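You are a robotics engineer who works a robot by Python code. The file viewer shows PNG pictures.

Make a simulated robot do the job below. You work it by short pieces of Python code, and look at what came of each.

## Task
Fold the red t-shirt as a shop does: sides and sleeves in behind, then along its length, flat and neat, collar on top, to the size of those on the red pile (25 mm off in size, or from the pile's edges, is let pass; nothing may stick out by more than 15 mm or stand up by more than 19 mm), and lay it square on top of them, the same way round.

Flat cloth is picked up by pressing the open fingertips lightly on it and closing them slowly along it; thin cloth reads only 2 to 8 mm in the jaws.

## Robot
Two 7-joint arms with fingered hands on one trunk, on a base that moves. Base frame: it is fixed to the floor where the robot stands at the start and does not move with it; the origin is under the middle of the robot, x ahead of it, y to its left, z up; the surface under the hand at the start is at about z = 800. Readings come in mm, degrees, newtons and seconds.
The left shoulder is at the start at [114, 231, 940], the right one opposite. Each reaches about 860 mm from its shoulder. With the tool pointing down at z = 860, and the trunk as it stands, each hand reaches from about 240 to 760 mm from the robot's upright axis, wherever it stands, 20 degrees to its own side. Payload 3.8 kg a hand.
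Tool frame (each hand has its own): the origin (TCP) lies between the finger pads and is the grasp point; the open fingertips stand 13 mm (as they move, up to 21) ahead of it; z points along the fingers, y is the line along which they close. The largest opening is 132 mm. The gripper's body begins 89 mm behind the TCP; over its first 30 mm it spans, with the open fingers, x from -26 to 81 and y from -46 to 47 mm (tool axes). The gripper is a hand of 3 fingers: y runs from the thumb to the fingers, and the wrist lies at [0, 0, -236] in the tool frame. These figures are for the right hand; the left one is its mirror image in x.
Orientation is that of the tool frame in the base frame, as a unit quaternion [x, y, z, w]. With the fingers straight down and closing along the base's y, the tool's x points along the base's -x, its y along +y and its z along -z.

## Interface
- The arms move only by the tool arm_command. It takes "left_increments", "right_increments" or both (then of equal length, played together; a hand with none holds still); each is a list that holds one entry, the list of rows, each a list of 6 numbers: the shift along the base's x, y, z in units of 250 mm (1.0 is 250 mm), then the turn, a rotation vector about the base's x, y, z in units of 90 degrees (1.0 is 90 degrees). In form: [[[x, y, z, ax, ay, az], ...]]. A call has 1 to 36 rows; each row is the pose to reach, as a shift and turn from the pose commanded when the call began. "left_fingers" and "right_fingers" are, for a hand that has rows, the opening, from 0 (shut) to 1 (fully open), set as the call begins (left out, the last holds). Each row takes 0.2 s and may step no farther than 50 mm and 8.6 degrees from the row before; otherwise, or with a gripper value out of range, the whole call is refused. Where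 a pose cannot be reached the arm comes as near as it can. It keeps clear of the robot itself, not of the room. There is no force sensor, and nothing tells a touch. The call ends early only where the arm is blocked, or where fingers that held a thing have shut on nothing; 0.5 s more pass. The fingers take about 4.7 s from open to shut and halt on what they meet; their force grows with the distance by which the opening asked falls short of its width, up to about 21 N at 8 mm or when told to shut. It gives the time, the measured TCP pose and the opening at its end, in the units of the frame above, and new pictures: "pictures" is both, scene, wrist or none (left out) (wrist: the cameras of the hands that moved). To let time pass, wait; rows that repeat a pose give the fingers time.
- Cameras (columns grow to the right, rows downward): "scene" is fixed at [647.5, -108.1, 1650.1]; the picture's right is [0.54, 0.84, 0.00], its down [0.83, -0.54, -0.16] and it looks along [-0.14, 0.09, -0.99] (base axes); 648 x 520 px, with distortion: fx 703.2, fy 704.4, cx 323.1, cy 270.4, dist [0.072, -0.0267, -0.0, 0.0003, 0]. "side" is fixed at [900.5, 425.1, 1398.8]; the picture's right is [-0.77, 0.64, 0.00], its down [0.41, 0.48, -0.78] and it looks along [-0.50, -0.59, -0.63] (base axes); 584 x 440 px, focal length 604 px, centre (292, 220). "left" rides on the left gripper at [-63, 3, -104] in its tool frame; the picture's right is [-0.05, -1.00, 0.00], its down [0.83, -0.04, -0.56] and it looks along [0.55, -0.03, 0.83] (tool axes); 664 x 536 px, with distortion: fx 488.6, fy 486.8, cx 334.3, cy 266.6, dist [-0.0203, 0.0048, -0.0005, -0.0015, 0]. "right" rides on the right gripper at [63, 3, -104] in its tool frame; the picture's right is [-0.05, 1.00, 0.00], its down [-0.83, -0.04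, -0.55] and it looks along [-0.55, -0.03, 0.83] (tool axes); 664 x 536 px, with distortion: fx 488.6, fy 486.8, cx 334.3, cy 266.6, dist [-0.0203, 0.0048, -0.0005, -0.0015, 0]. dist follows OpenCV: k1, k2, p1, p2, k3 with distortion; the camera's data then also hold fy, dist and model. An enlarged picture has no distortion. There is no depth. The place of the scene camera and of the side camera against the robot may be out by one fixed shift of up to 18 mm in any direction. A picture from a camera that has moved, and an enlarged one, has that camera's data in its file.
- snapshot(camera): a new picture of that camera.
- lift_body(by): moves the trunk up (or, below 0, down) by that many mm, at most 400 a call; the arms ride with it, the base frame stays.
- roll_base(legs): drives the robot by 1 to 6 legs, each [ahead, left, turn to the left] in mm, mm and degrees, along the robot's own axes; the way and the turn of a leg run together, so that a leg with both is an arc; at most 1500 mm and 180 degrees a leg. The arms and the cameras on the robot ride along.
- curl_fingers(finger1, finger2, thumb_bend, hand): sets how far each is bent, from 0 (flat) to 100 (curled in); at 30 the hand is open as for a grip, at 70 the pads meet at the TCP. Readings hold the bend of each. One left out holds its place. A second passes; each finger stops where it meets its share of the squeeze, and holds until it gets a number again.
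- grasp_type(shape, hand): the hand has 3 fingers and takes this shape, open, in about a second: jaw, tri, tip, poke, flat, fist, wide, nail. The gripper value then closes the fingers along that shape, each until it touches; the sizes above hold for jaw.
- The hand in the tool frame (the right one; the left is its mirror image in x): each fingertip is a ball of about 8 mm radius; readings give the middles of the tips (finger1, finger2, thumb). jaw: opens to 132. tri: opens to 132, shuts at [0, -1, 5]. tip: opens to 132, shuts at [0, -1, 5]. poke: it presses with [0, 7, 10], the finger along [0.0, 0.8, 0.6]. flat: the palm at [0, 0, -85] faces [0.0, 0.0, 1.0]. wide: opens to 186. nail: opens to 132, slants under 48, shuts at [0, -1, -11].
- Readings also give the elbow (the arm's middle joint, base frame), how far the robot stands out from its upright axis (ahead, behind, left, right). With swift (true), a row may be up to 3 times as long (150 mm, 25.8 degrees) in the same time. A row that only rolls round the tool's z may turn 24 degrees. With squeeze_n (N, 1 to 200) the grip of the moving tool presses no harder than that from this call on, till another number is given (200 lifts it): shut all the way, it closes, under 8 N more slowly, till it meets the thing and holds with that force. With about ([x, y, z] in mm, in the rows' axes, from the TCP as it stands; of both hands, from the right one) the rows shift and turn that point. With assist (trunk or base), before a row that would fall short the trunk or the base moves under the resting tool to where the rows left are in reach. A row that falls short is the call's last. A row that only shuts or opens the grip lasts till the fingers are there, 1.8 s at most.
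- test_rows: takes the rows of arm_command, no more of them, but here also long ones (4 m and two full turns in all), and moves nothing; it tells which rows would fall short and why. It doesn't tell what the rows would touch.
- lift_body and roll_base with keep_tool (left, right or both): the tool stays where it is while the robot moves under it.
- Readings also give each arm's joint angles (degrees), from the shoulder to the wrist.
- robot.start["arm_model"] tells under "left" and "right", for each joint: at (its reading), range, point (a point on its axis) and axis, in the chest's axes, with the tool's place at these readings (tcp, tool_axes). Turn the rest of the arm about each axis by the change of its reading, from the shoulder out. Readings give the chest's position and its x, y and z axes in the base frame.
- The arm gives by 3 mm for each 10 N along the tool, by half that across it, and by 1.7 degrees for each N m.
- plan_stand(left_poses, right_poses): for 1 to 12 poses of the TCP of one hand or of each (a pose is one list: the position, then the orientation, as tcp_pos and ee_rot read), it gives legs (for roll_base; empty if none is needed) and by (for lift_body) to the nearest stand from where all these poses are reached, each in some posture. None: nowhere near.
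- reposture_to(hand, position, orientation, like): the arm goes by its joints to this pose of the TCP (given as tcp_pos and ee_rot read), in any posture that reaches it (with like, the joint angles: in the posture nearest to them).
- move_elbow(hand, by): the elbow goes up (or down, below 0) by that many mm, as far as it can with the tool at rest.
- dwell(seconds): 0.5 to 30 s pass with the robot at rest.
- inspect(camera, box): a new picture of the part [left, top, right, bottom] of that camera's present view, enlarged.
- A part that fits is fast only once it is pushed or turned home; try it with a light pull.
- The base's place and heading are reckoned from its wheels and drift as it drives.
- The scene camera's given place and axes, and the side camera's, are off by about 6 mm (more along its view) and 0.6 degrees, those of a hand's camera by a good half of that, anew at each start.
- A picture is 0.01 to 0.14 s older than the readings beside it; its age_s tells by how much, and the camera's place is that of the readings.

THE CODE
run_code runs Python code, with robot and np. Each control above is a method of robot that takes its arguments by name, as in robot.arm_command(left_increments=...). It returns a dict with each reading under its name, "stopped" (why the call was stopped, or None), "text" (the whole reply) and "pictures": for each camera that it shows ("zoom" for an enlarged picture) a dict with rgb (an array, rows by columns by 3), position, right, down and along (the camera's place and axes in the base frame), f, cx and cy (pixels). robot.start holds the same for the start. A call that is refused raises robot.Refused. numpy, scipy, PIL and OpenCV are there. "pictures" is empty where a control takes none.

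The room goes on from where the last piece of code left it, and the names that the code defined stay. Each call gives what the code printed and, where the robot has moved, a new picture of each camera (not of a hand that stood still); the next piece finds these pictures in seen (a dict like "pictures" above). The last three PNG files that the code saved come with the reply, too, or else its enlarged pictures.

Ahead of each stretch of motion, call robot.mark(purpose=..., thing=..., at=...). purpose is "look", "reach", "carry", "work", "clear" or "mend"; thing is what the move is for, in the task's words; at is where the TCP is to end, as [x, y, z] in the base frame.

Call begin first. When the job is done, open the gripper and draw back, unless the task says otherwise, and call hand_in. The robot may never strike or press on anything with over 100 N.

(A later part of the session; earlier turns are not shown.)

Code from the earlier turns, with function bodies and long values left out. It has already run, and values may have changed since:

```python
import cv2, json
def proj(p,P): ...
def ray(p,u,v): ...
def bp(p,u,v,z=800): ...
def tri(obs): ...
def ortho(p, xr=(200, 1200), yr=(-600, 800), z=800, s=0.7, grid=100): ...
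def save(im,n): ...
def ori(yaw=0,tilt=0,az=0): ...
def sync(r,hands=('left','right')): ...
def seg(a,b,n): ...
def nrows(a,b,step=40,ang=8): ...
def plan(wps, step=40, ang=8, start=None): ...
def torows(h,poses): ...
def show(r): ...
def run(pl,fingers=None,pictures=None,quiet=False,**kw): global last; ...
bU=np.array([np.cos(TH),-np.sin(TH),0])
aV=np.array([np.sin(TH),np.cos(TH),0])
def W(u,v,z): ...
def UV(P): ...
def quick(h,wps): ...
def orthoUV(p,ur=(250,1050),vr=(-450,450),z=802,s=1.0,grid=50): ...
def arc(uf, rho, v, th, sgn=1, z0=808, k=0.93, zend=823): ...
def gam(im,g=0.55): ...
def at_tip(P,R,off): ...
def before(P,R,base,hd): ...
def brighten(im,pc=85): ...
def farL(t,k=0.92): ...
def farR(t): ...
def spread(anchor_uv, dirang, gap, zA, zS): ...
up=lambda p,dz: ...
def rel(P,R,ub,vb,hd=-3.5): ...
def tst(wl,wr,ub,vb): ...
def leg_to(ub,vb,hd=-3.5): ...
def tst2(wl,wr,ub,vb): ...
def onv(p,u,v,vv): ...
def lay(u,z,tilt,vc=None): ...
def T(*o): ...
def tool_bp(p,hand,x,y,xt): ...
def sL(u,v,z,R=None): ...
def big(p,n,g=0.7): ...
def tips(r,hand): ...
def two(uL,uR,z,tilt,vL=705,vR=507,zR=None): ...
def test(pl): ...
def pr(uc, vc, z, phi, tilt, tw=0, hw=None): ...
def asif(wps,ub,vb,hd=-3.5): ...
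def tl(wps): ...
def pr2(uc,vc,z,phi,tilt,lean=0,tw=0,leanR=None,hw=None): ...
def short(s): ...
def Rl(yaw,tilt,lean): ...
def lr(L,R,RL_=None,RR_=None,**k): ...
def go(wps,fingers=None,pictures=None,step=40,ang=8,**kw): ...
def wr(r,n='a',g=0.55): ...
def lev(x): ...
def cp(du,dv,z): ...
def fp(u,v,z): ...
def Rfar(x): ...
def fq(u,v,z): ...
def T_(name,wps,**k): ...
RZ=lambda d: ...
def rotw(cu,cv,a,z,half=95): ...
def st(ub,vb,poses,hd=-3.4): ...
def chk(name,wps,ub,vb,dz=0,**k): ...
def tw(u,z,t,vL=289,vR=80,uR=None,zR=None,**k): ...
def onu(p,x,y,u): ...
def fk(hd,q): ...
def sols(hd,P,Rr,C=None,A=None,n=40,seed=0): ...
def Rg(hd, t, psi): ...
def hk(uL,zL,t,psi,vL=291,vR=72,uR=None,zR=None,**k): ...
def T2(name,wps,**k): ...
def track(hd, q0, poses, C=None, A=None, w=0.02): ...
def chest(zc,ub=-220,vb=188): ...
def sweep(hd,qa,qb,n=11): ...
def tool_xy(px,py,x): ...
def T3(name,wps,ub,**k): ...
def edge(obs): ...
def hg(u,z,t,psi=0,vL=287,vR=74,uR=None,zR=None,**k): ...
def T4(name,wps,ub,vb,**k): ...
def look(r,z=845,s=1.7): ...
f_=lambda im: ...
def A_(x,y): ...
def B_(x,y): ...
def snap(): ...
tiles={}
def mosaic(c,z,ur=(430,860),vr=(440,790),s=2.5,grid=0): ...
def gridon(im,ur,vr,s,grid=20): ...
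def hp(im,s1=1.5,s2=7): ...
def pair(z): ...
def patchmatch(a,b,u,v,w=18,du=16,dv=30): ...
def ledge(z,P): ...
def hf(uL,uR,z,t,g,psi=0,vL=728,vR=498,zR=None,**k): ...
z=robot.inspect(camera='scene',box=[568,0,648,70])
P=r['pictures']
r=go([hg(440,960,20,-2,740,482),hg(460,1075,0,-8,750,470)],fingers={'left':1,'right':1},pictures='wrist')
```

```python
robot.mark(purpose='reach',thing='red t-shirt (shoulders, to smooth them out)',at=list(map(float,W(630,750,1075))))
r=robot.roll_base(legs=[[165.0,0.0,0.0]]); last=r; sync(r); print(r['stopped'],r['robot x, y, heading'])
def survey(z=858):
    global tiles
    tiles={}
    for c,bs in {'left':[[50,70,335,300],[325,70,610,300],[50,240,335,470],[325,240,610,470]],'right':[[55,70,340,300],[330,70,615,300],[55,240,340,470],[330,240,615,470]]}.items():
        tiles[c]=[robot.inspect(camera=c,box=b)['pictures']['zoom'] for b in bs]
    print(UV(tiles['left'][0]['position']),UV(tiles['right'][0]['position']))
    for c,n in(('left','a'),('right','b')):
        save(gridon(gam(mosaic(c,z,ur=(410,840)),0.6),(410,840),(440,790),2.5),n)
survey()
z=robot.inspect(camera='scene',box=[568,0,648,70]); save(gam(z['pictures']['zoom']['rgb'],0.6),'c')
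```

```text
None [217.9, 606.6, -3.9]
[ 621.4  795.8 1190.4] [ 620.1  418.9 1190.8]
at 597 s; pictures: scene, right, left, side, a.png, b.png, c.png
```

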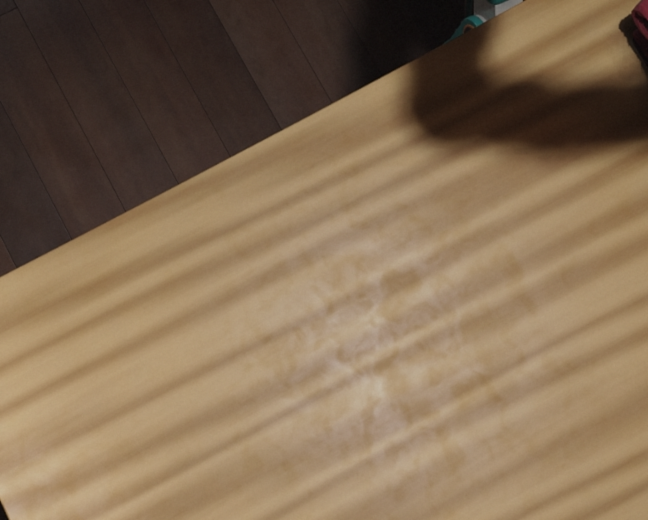

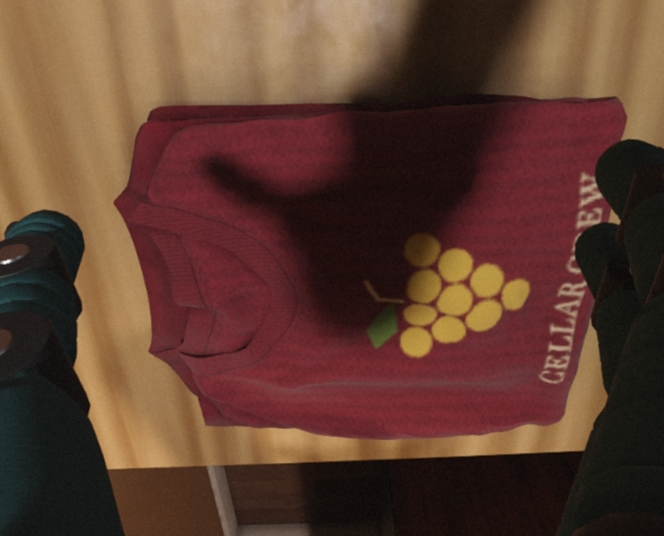

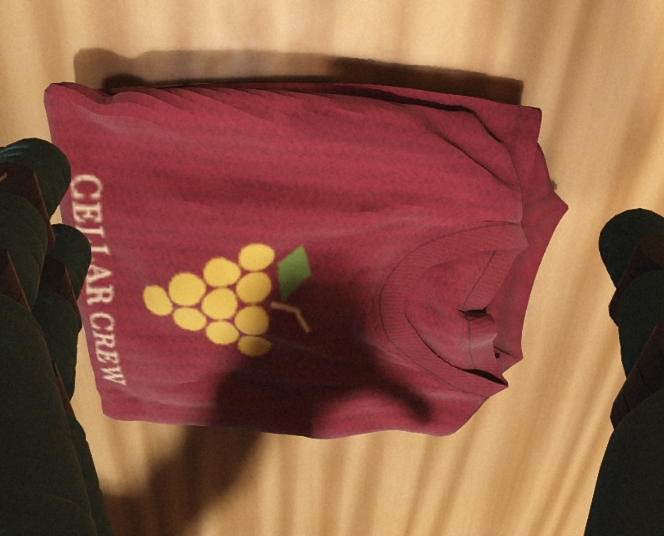

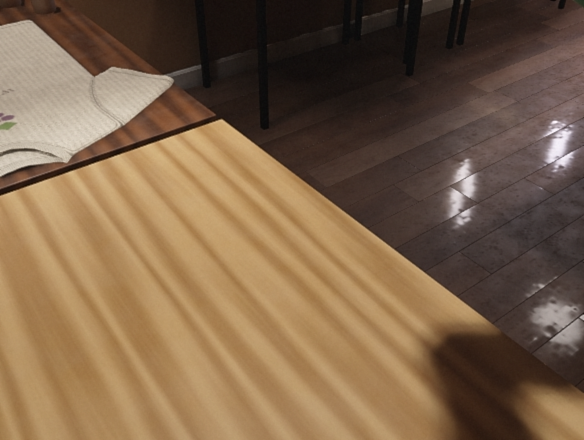

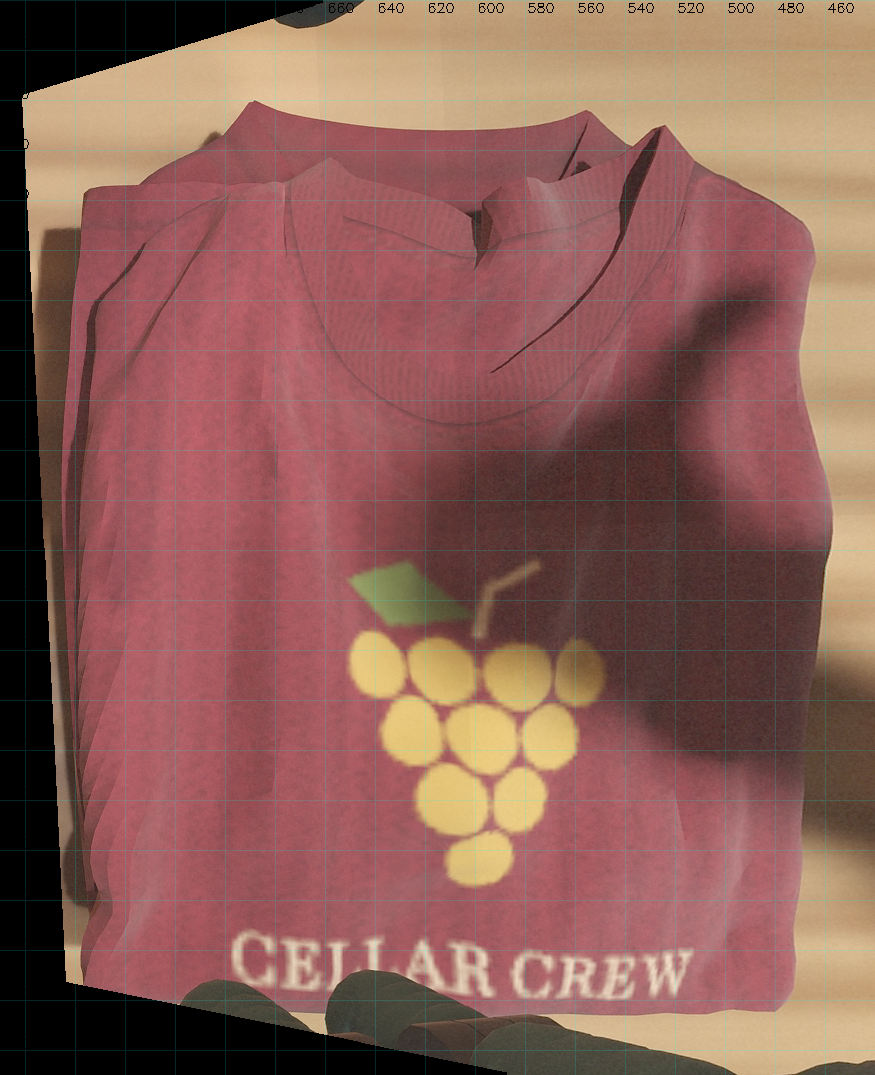

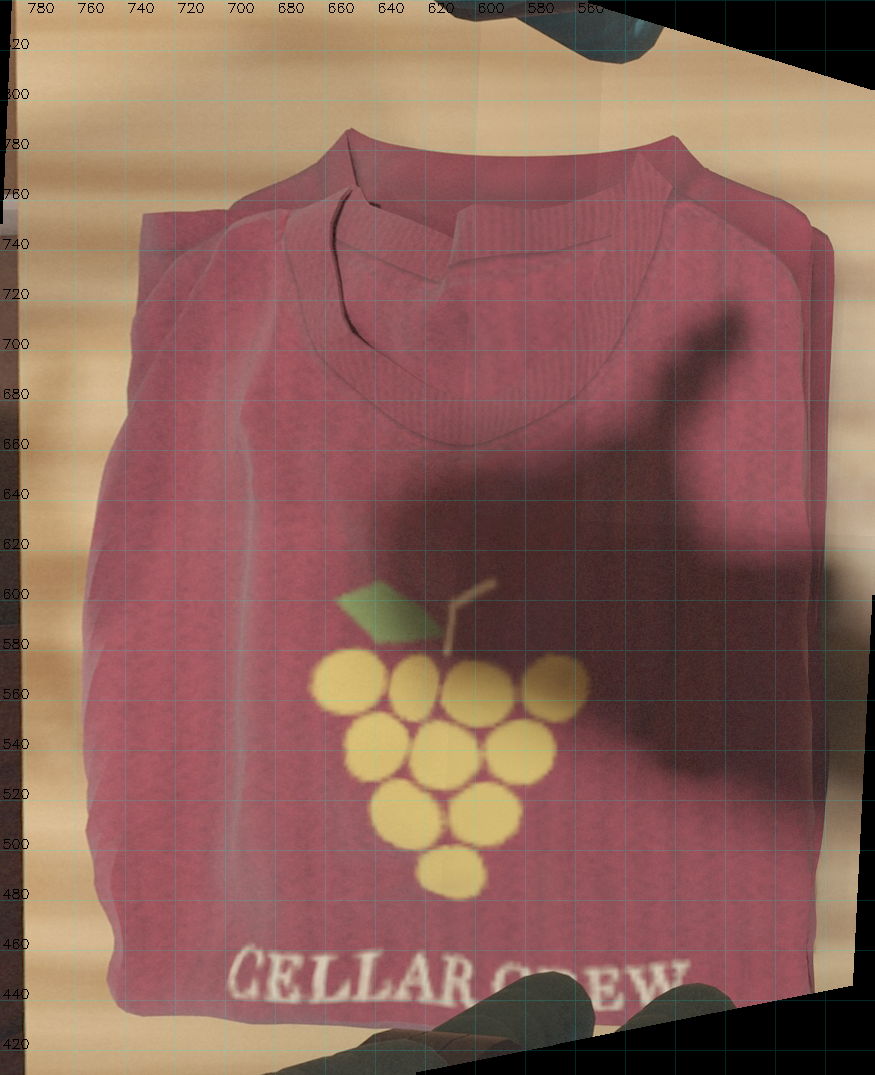

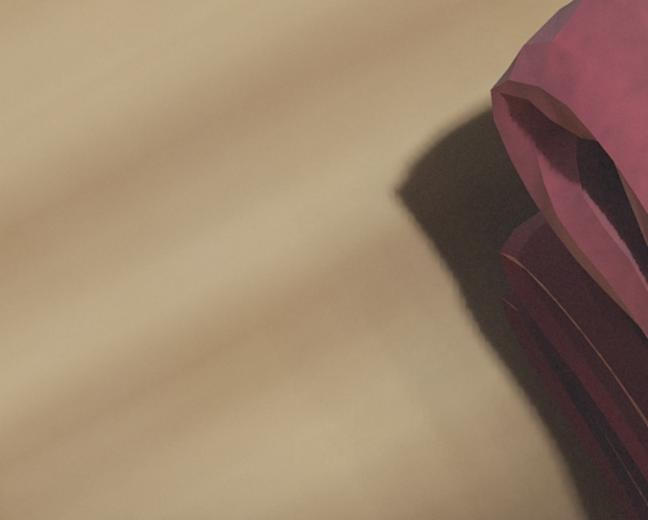

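```python
tilesA=tiles
Z=z['pictures']['zoom']
for zz in (840,850,860): print(zz,UV(bp(Z,491,90,zz)).round(1))
T2('x',[hg(735,925,-12,6,712,498),hg(745,858,-15,0,705,500),hg(782,862,-10,0,715,498)])
r=go([hg(735,930,-12,6,712,498)],fingers={'left':0.42,'right':0.42},pictures='wrist')
P2=r['pictures']; print(UV(P2['left']['position']),UV(P2['right']['position']))
P=r['pictures'];save(gam(np.hstack([np.rot90(P['left']['rgb'],1),np.rot90(P['right']['rgb'],-1)]),0.5),'a')
save(np.hstack([gam(orthoUV(P[k],ur=(620,840),vr=vr,z=855,s=3.2,grid=10),0.5) for k,vr in (('left',(590,790)),('right',(440,640)))]),'b')
```

```text
840 [442.2 480.9 840. ]
850 [444.8 474.1 850. ]
860 [447.4 467.3 860. ]
x 8 | every row is in reach
t 598.6 stopped None
left [778.1, 665.9, 935.1] cmd [778.2 666.3 934.9] dR 0.1 gap 59.6 q [111.9, 43.3, -88.7, 66.3, -63.7, 86.7, 45.4] elb [615.1, 894.1, 1195.8]
right [765.0, 452.1, 934.6] cmd [765.  451.6 934.9] dR 0.1 gap 59.2 q [112.2, 45.8, -90.7, 67.0, -62.6, 86.5, 41.9] elb [566.2, 259.9, 1199.9]
base [218.0, 606.6, -3.9] chest [236.4, 608.9, 1137.1]
[ 753.8  786.1 1029.1] [ 752.5  423.6 1028.4]
at 599 s; pictures: scene, right, left, side, a.png, b.png
```

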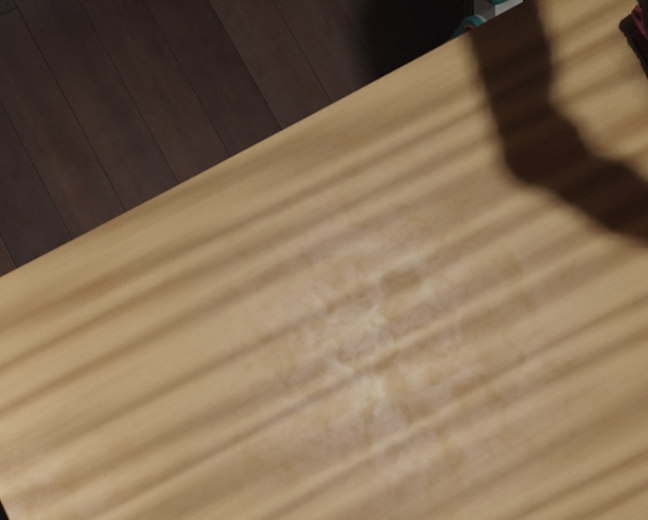

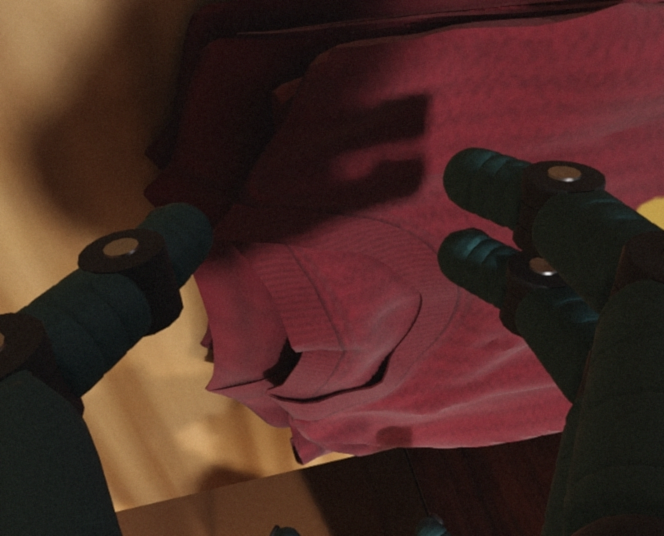

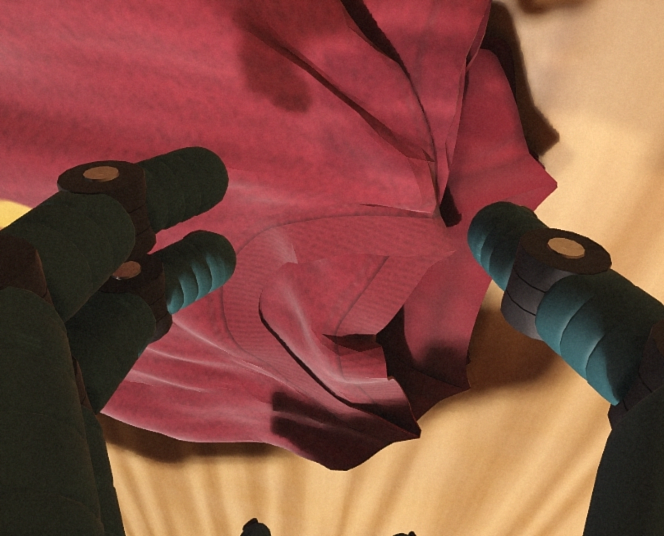

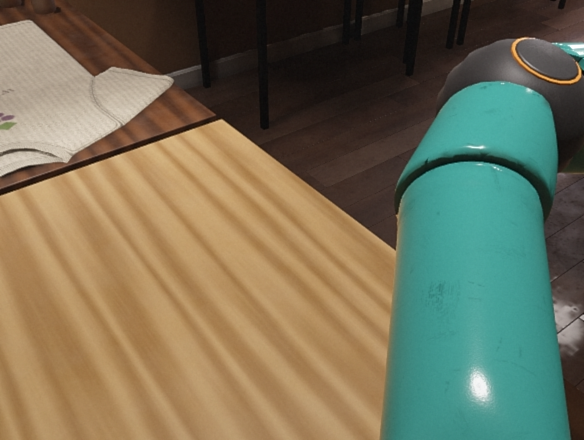

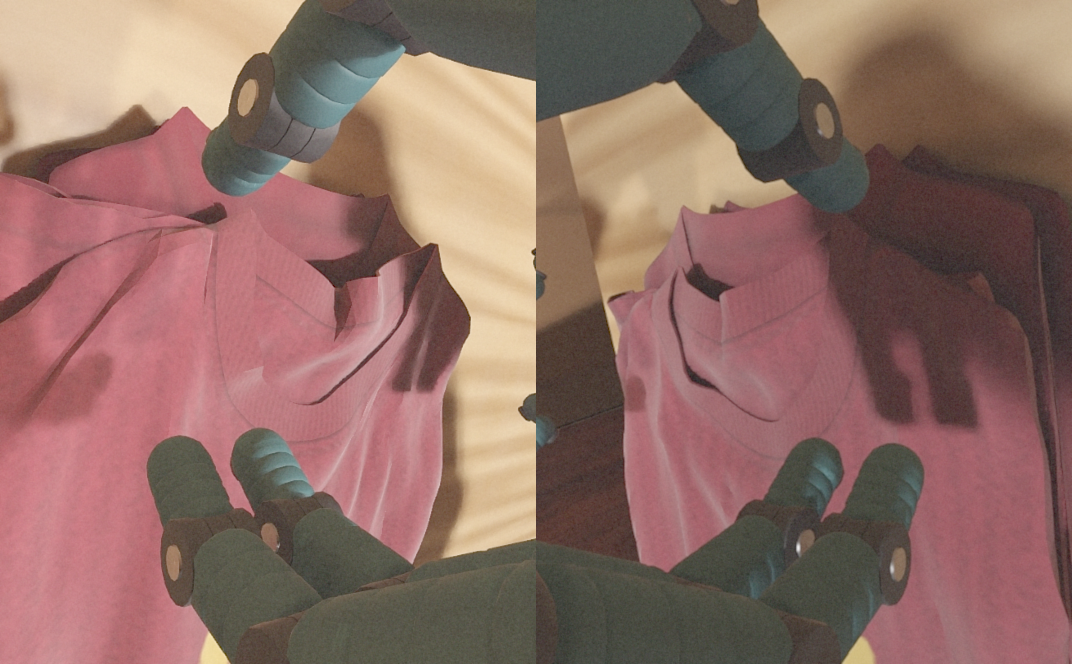

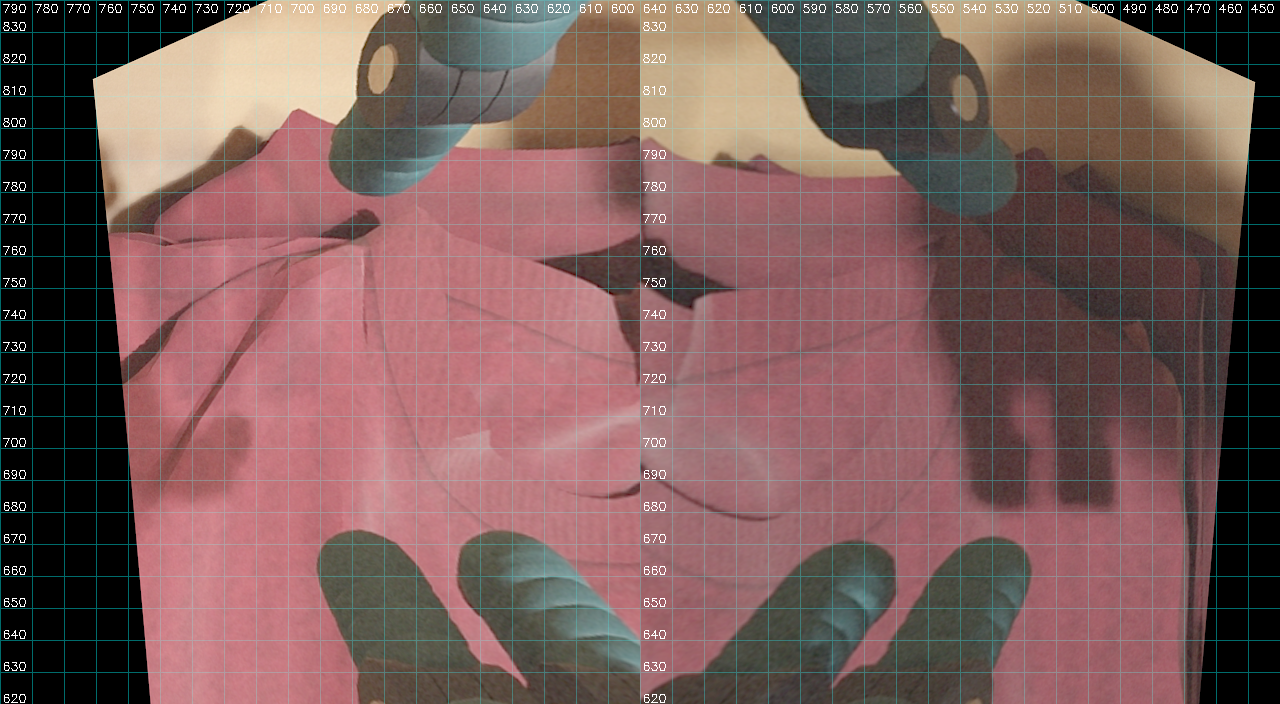

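```python
zl=robot.inspect(camera='left',box=[230,0,580,282])['pictures']['zoom']; zr=robot.inspect(camera='right',box=[130,0,480,282])['pictures']['zoom']
zl2=robot.inspect(camera='left',box=[230,230,540,480])['pictures']['zoom']; zr2=robot.inspect(camera='right',box=[180,230,490,480])['pictures']['zoom']
save(np.hstack([gam(zl['rgb'],0.55),gam(zr['rgb'],0.35)]),'a'); save(np.hstack([gam(zl2['rgb'],0.45),gam(zr2['rgb'],0.5)]),'b')
# same-camera plane sweep between the high and the low pose
def sweep_h(pa_list,pb,pts,w=12,zs=np.arange(820,890,1.0)):
    out=[]
    for u,v in pts:
        best=[]
        for zz in zs:
            kw=dict(ur=(u-w-4,u+w+4),vr=(v-w-4,v+w+4),z=zz,s=2.5,grid=0)
            A=max((orthoUV(p,**kw) for p in pa_list),key=lambda im:(im.sum(2)>0).mean()); B=orthoUV(pb,**kw)
            a,b=hp(A,1.2,5),hp(B,1.2,5); n=10
            best.append(np.corrcoef(a[n:-n,n:-n].ravel(),b[n:-n,n:-n].ravel())[0,1])
        j=int(np.nanargmax(best)); print((u,v),'z',zs[j],'ncc %.2f'%best[j])
sweep_h(tilesA['left'],zl,[(745,725),(735,715),(715,730),(755,700),(750,680),(720,678),(755,745)])
sweep_h(tilesA['right'],zr,[(735,485),(745,500),(755,520),(725,530),(700,540),(720,475)])
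```

```text
(745, 725) z 851.0 ncc 0.45
(735, 715) z 858.0 ncc 0.73
(715, 730) z 858.0 ncc 0.80
(755, 700) z 861.0 ncc 0.35
(750, 680) z 852.0 ncc 0.33
(720, 678) z 834.0 ncc 0.17
(755, 745) z 860.0 ncc 0.04
(735, 485) z 861.0 ncc 0.22
(745, 500) z 870.0 ncc 0.41
(755, 520) z 871.0 ncc 0.68
(725, 530) z 871.0 ncc 0.43
(700, 540) z 873.0 ncc 0.27
(720, 475) z 830.0 ncc 0.39
at 599 s; pictures: a.png, b.png
```

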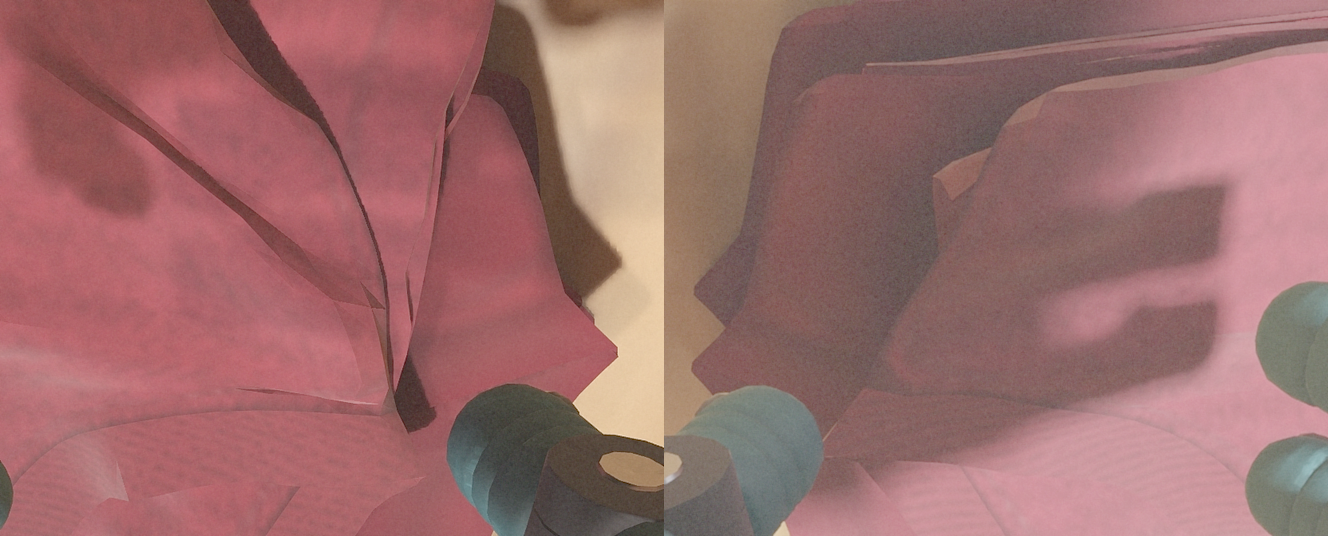

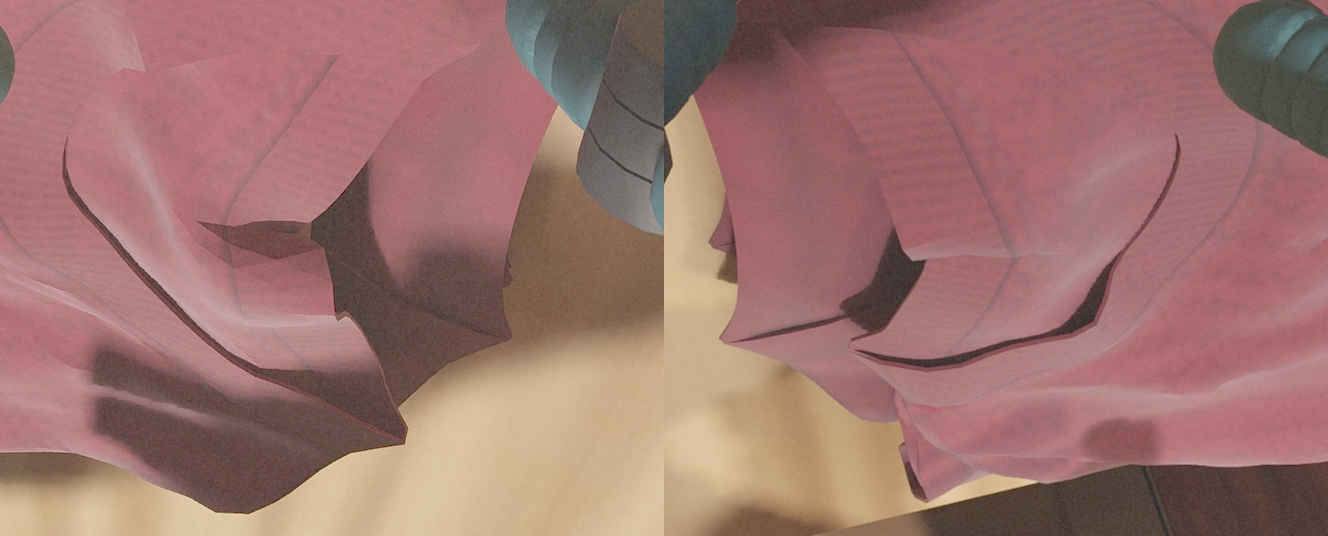

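```python
robot.mark(purpose='look',thing='red t-shirt (layers at its right side)',at=list(map(float,W(690,385,880))))
def one(hd,u,v,z,t,psi,o=(0,0,5.),**k): return dict({hd:at_tip(W(u,v,z),Rg(hd,t,psi),np.array(o,float))},**k)
r=go([one('right',715,430,925,-5,25),one('right',690,380,880,0,45)],fingers={'right':1},pictures='wrist')
PS=r['pictures']['right']; print(UV(PS['position']))
save(cv2.resize(gam(np.rot90(PS['rgb'],2),0.45),None,fx=1.8,fy=1.8,interpolation=cv2.INTER_CUBIC),'a')
def sideview(p,v,ur=(540,840),zr=(795,905),s=4):
    H=int((zr[1]-zr[0])*s);Wd=int((ur[1]-ur[0])*s)
    ZZ,UU=np.meshgrid(zr[1]-np.arange(H)/s,ur[0]+np.arange(Wd)/s,indexing='ij')
    Pp=UU[...,None]*bU+v*aV+ZZ[...,None]*np.array([0,0,1.])
    uv=np.nan_to_num(proj(p,Pp),nan=-100).astype(np.float32)
    im=gam(cv2.remap(np.ascontiguousarray(p['rgb']),uv[...,0],uv[...,1],cv2.INTER_CUBIC),0.45); im=np.ascontiguousarray(im); ov=im.copy()
    for zz in range(800,zr[1],10): cv2.line(ov,(0,int((zr[1]-zz)*s)),(Wd,int((zr[1]-zz)*s)),(0,255,255),1)
    for uu in range(int(np.ceil(ur[0]/20))*20,ur[1],20): cv2.line(ov,(int((uu-ur[0])*s),0),(int((uu-ur[0])*s),H),(0,255,255),1)
    im=cv2.addWeighted(im,0.85,ov,0.15,0)
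    for zz in range(800,zr[1],10): cv2.putText(im,str(zz),(2,int((zr[1]-zz)*s)-2),0,0.45,(255,255,255),1)
    for uu in range(int(np.ceil(ur[0]/20))*20,ur[1],20): cv2.putText(im,str(uu),(int((uu-ur[0])*s)+2,12),0,0.45,(255,255,255),1)
    return im
save(sideview(PS,472),'b')
```

```text
t 600.3 stopped None
left [778.8, 666.2, 934.9] cmd [778.2 666.3 934.9] dR 0.2 gap 55.9 q [111.7, 43.3, -88.8, 66.4, -63.7, 86.5, 45.4] elb [613.9, 894.0, 1196.9]
right [712.6, 333.2, 883.2] cmd [711.7 333.6 883.5] dR 0.2 gap 130.6 q [80.4, 79.3, -75.6, 86.5, -39.1, 59.9, 4.1] elb [428.1, 89.9, 1142.0]
base [218.1, 606.5, -3.9] chest [236.8, 608.7, 1138.0]
[687.7 257.3 910.6]
at 600 s; pictures: scene, right, left, side, a.png, b.png
```

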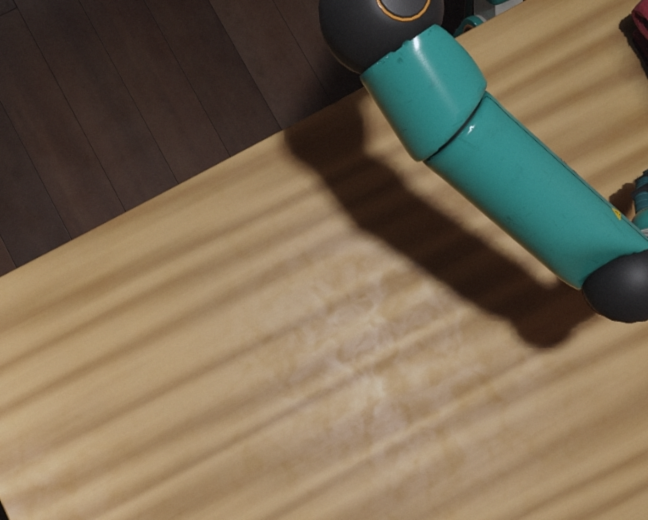

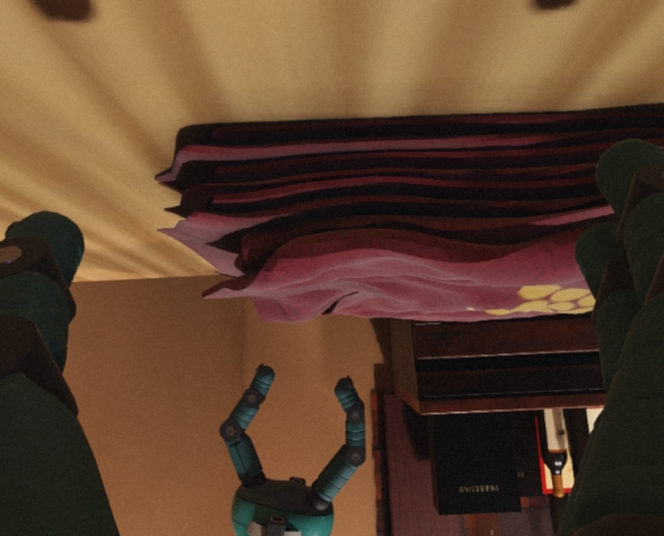

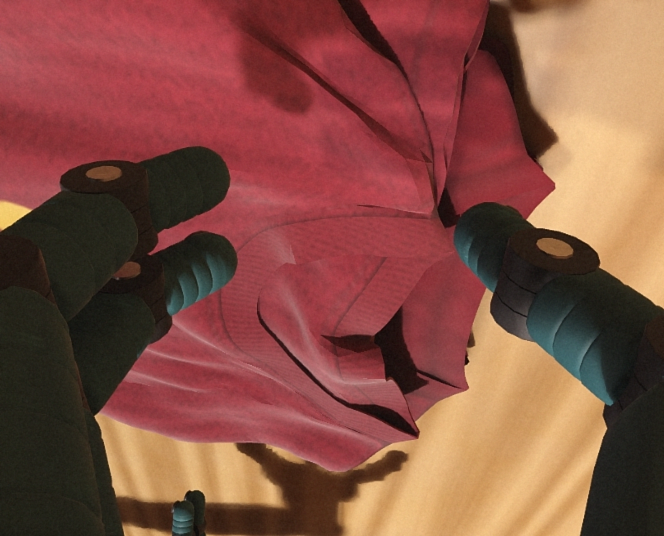

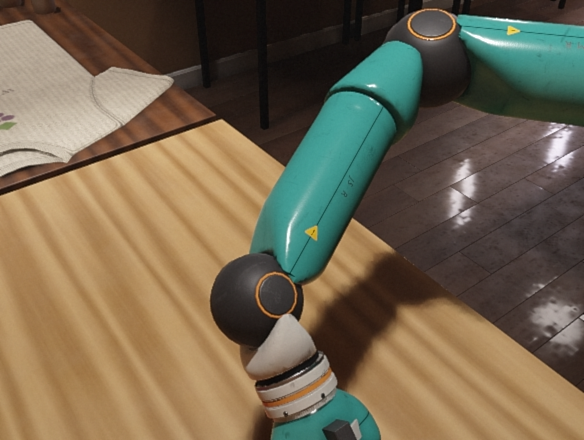

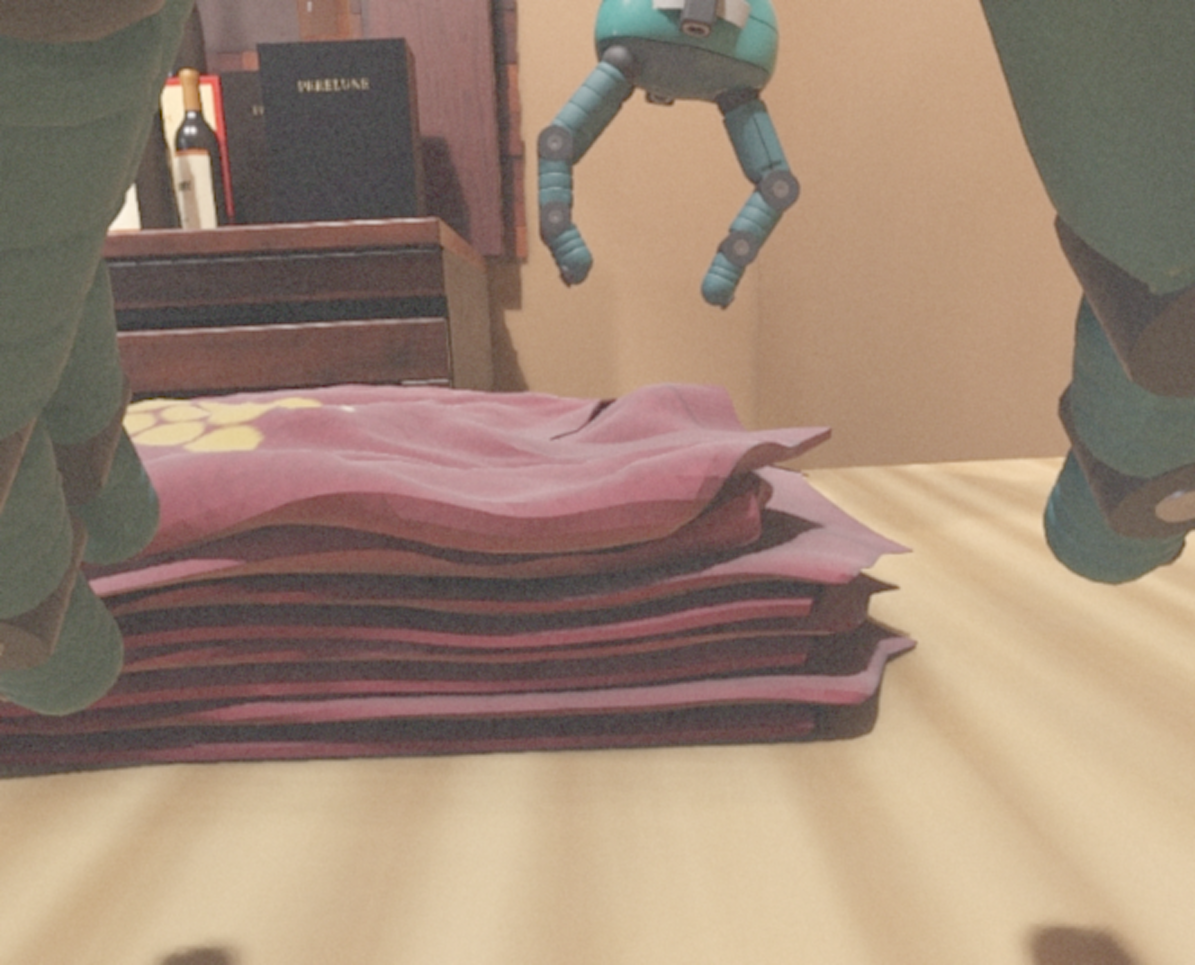

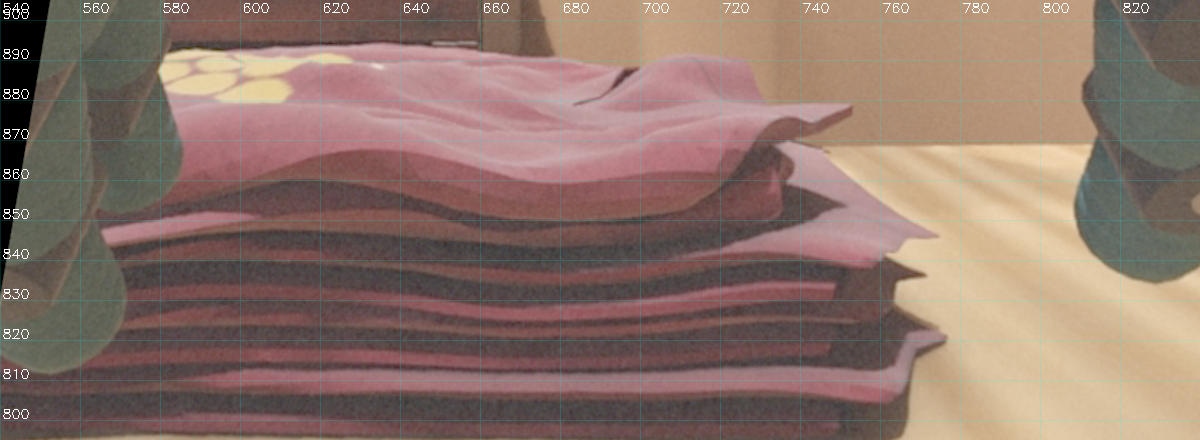

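```python
zz1=robot.inspect(camera='right',box=[170,190,350,335])['pictures']['zoom']
save(cv2.resize(gam(np.rot90(zz1['rgb'],2),0.38),None,fx=1.8,fy=1.8,interpolation=cv2.INTER_CUBIC),'a')
zz2=robot.inspect(camera='right',box=[330,130,610,356])['pictures']['zoom']
save(cv2.resize(gam(np.rot90(zz2['rgb'],2),0.4),None,fx=1.6,fy=1.6,interpolation=cv2.INTER_CUBIC),'b')
for nm,(a,b) in {'hem peak':((238,268),(273,97)),'collar tipR':((204,295),None)}.items():
    if b: X,e=tri([(PS,*a),(P2['right'],*b)]); print(nm,UV(X).round(1),np.round(e,1))
X,e=tri([(PS,203,295),(P2['left'],419,437)]); print('collar tip R',UV(X).round(1),np.round(e,1))
X,e=tri([(PS,158,229),(P2['left'],469,388)]); print('pile collar tip R',UV(X).round(1),np.round(e,1))
```

```text
hem peak [740.1 483.5 863.4] [0.8 0.8]
collar tip R [777.3 540.4 869.1] [4.6 4.6]
pile collar tip R [805.3 539.9 827.3] [4.4 4.4]
at 600 s; pictures: a.png, b.png
```

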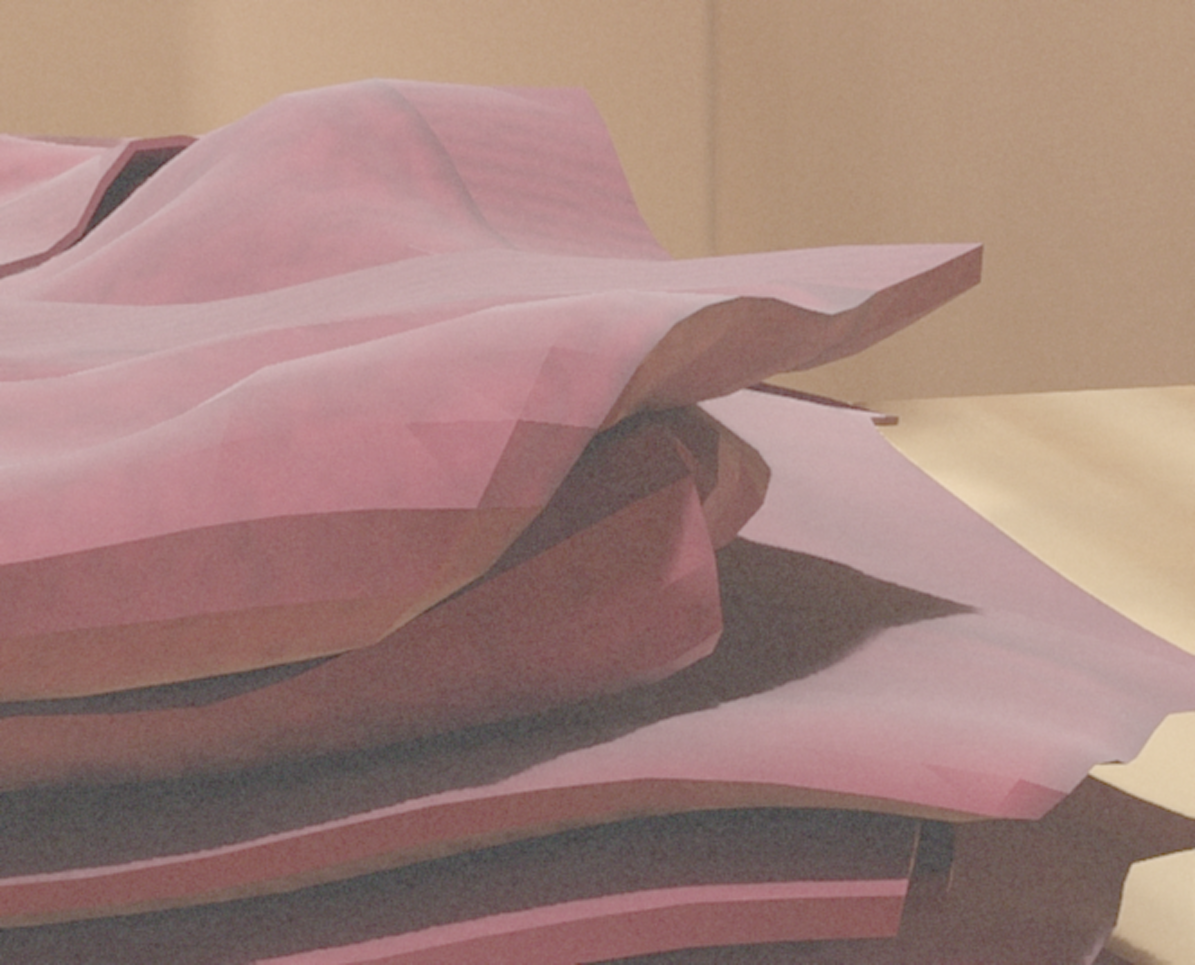

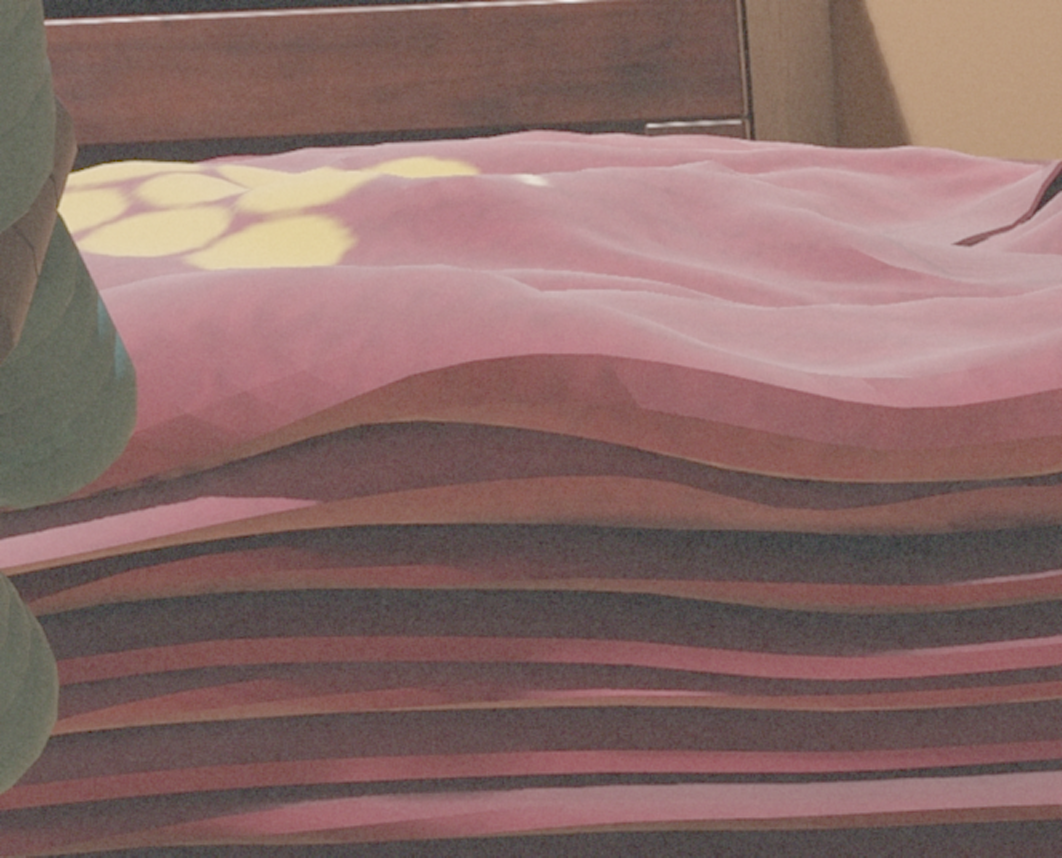

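```python
PL=P2['left'];PR=P2['right']
def t3(nm,*o): X,e=tri(list(o)); print(nm,UV(X).round(1),np.round(e,1))
t3('L collar tip',(zl,425,477),(zr2,853-664,344))
t3('L collar base',(zl,388,408),(zr2,903-664,405))
t3('pile L tip',(zl,616,352),(zr2,721-664,341))
t3('R tip',(zl2,406,440),(zr,826-664,436))
t3('pile R tip',(zl2,510,337),(zr,692-664,368))
t3('pleat',(zl2,340,314),(zr2,903-664,252))
t3('hem L corner',(PL,489,3),(zr2,928-664,500))
A=tilesA['left'][1]; save(np.hstack([gam(A['rgb'],0.55),gam(zl['rgb'],0.55)]),'a')
A2=tilesA['right'][0]; save(np.hstack([gam(A2['rgb'],0.45),gam(zr['rgb'],0.35)]),'b')
for t,u in [(-20,760),(-15,770),(-10,790),(-5,800),(-3,812)]:
    T2('t%d u%d'%(t,u),[hg(720,900,-10,8,690,520),hg(u,862,t,8,668,533)])
```

```text
L collar tip [771.  657.1 850.9] [5.7 5.7]
L collar base [759.8 678.6 858.3] [4.7 4.7]
pile L tip [810.5 681.4 821.9] [5. 5.]
R tip [776.6 531.9 864.7] [6.3 6.3]
pile R tip [805.9 533.7 823.8] [4.6 4.6]
pleat [753.6 594.2 877.2] [4.9 4.9]
hem L corner [760.1 753.7 846.6] [7.2 7.2]
t-20 u760 7 | every row is in reach
t-15 u770 7 | every row is in reach
t-10 u790 8 | every row is in reach
t-5 u800 8 | every row is in reach
t-3 u812 8 | every row is in reach
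at 600 s; pictures: scene, side, a.png, b.png
```

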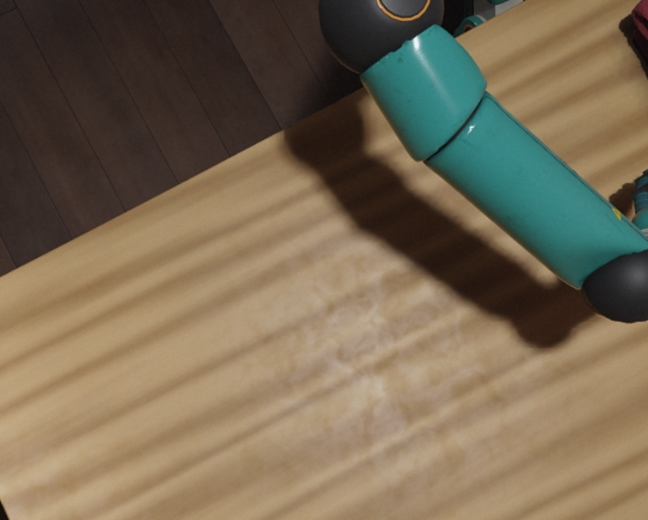

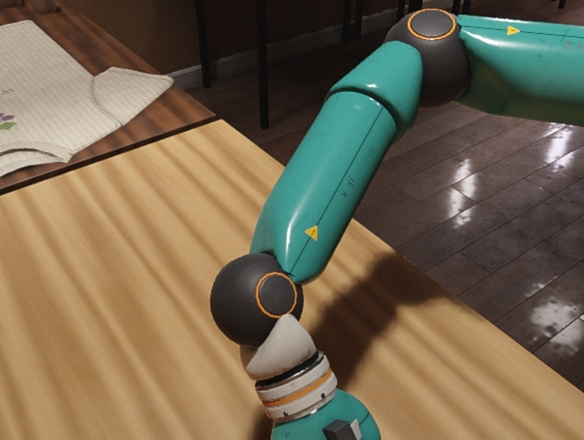

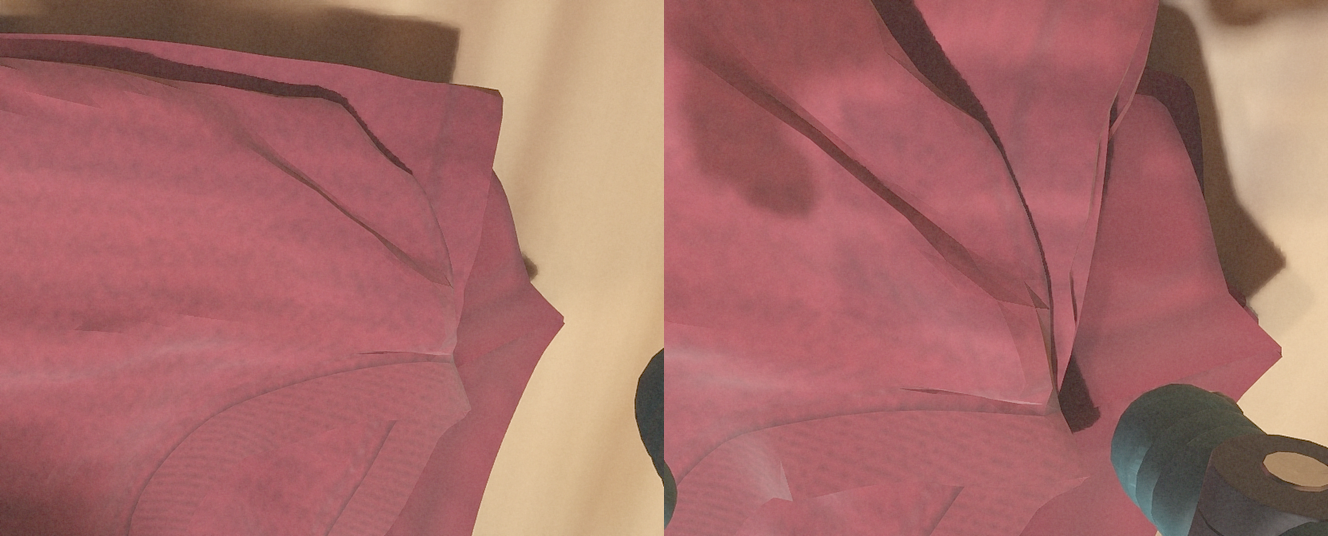

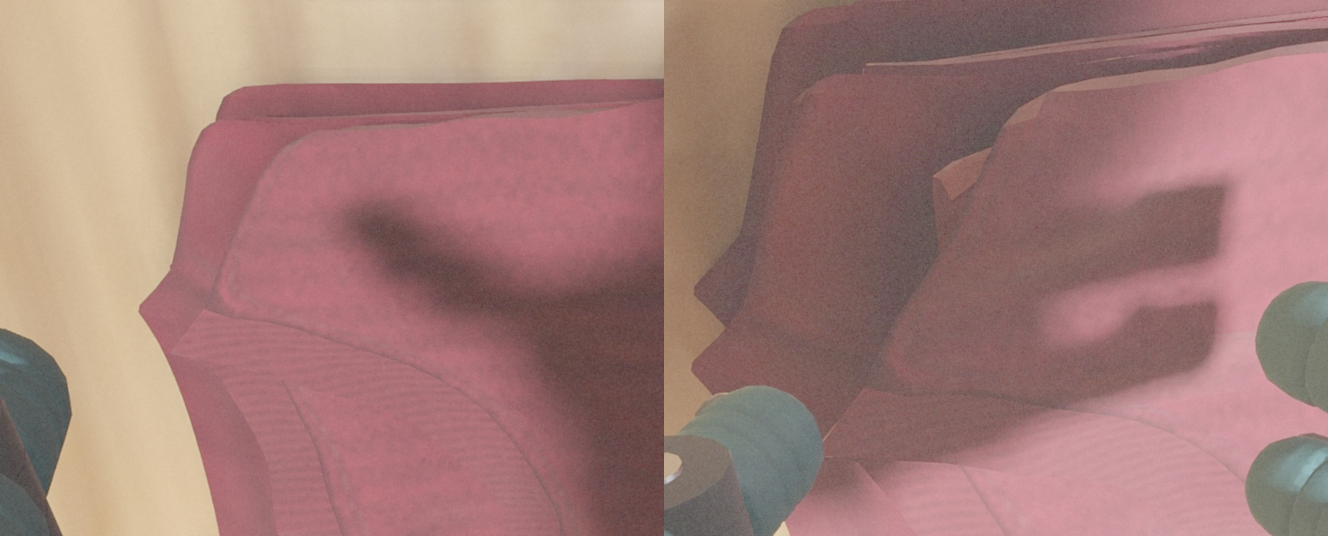

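```python
def ht(uL,zL,uR,zR,t,g,psi=8,vL=663,vR=530,**k):
    o=np.array([0,-(g/2+8),4.5])
    return dict({'left':at_tip(W(uL,vL,zL),Rg('left',t,psi),o),'right':at_tip(W(uR,vR,zR),Rg('right',t,psi),o)},**k)
for t in (-22,-26,-30):
    T2('t%d'%t,[ht(780,930,770,935,-12,40,10,690,480),ht(792,880,790,890,t+4,40),ht(790,843,788,855,t,40),ht(772,842,768,854,t,40),hg(756,847,t,8,663,530,uR=753,zR=862)])
```

```text
t-22 10 | left hand would fall short: row 8, 10 (row 8: the arm is stretched; short by 18.0 mm and 2.0 degrees; the last pose is in reach wi
t-26 10 | left hand would fall short: row 7, 8, 9, 10 (row 7: the arm is stretched; short by 7.0 mm and 1.0 degrees; the last pose is in rea || right hand would fall short: row 8, 10 (row 8: the arm is stretched; short by 29.0 mm and 4.0 degrees; the last pose is in reach w
t-30 10 | left hand would fall short: row 7, 8, 9, 10 (row 7: the arm is stretched; short by 17.0 mm and 4.0 degrees; the last pose is in re || right hand would fall short: row 7, 8, 9, 10 (row 7: the arm is stretched; short by 12.0 mm and 2.0 degrees; the last pose is in r
at 600 s; pictures: scene, side
```

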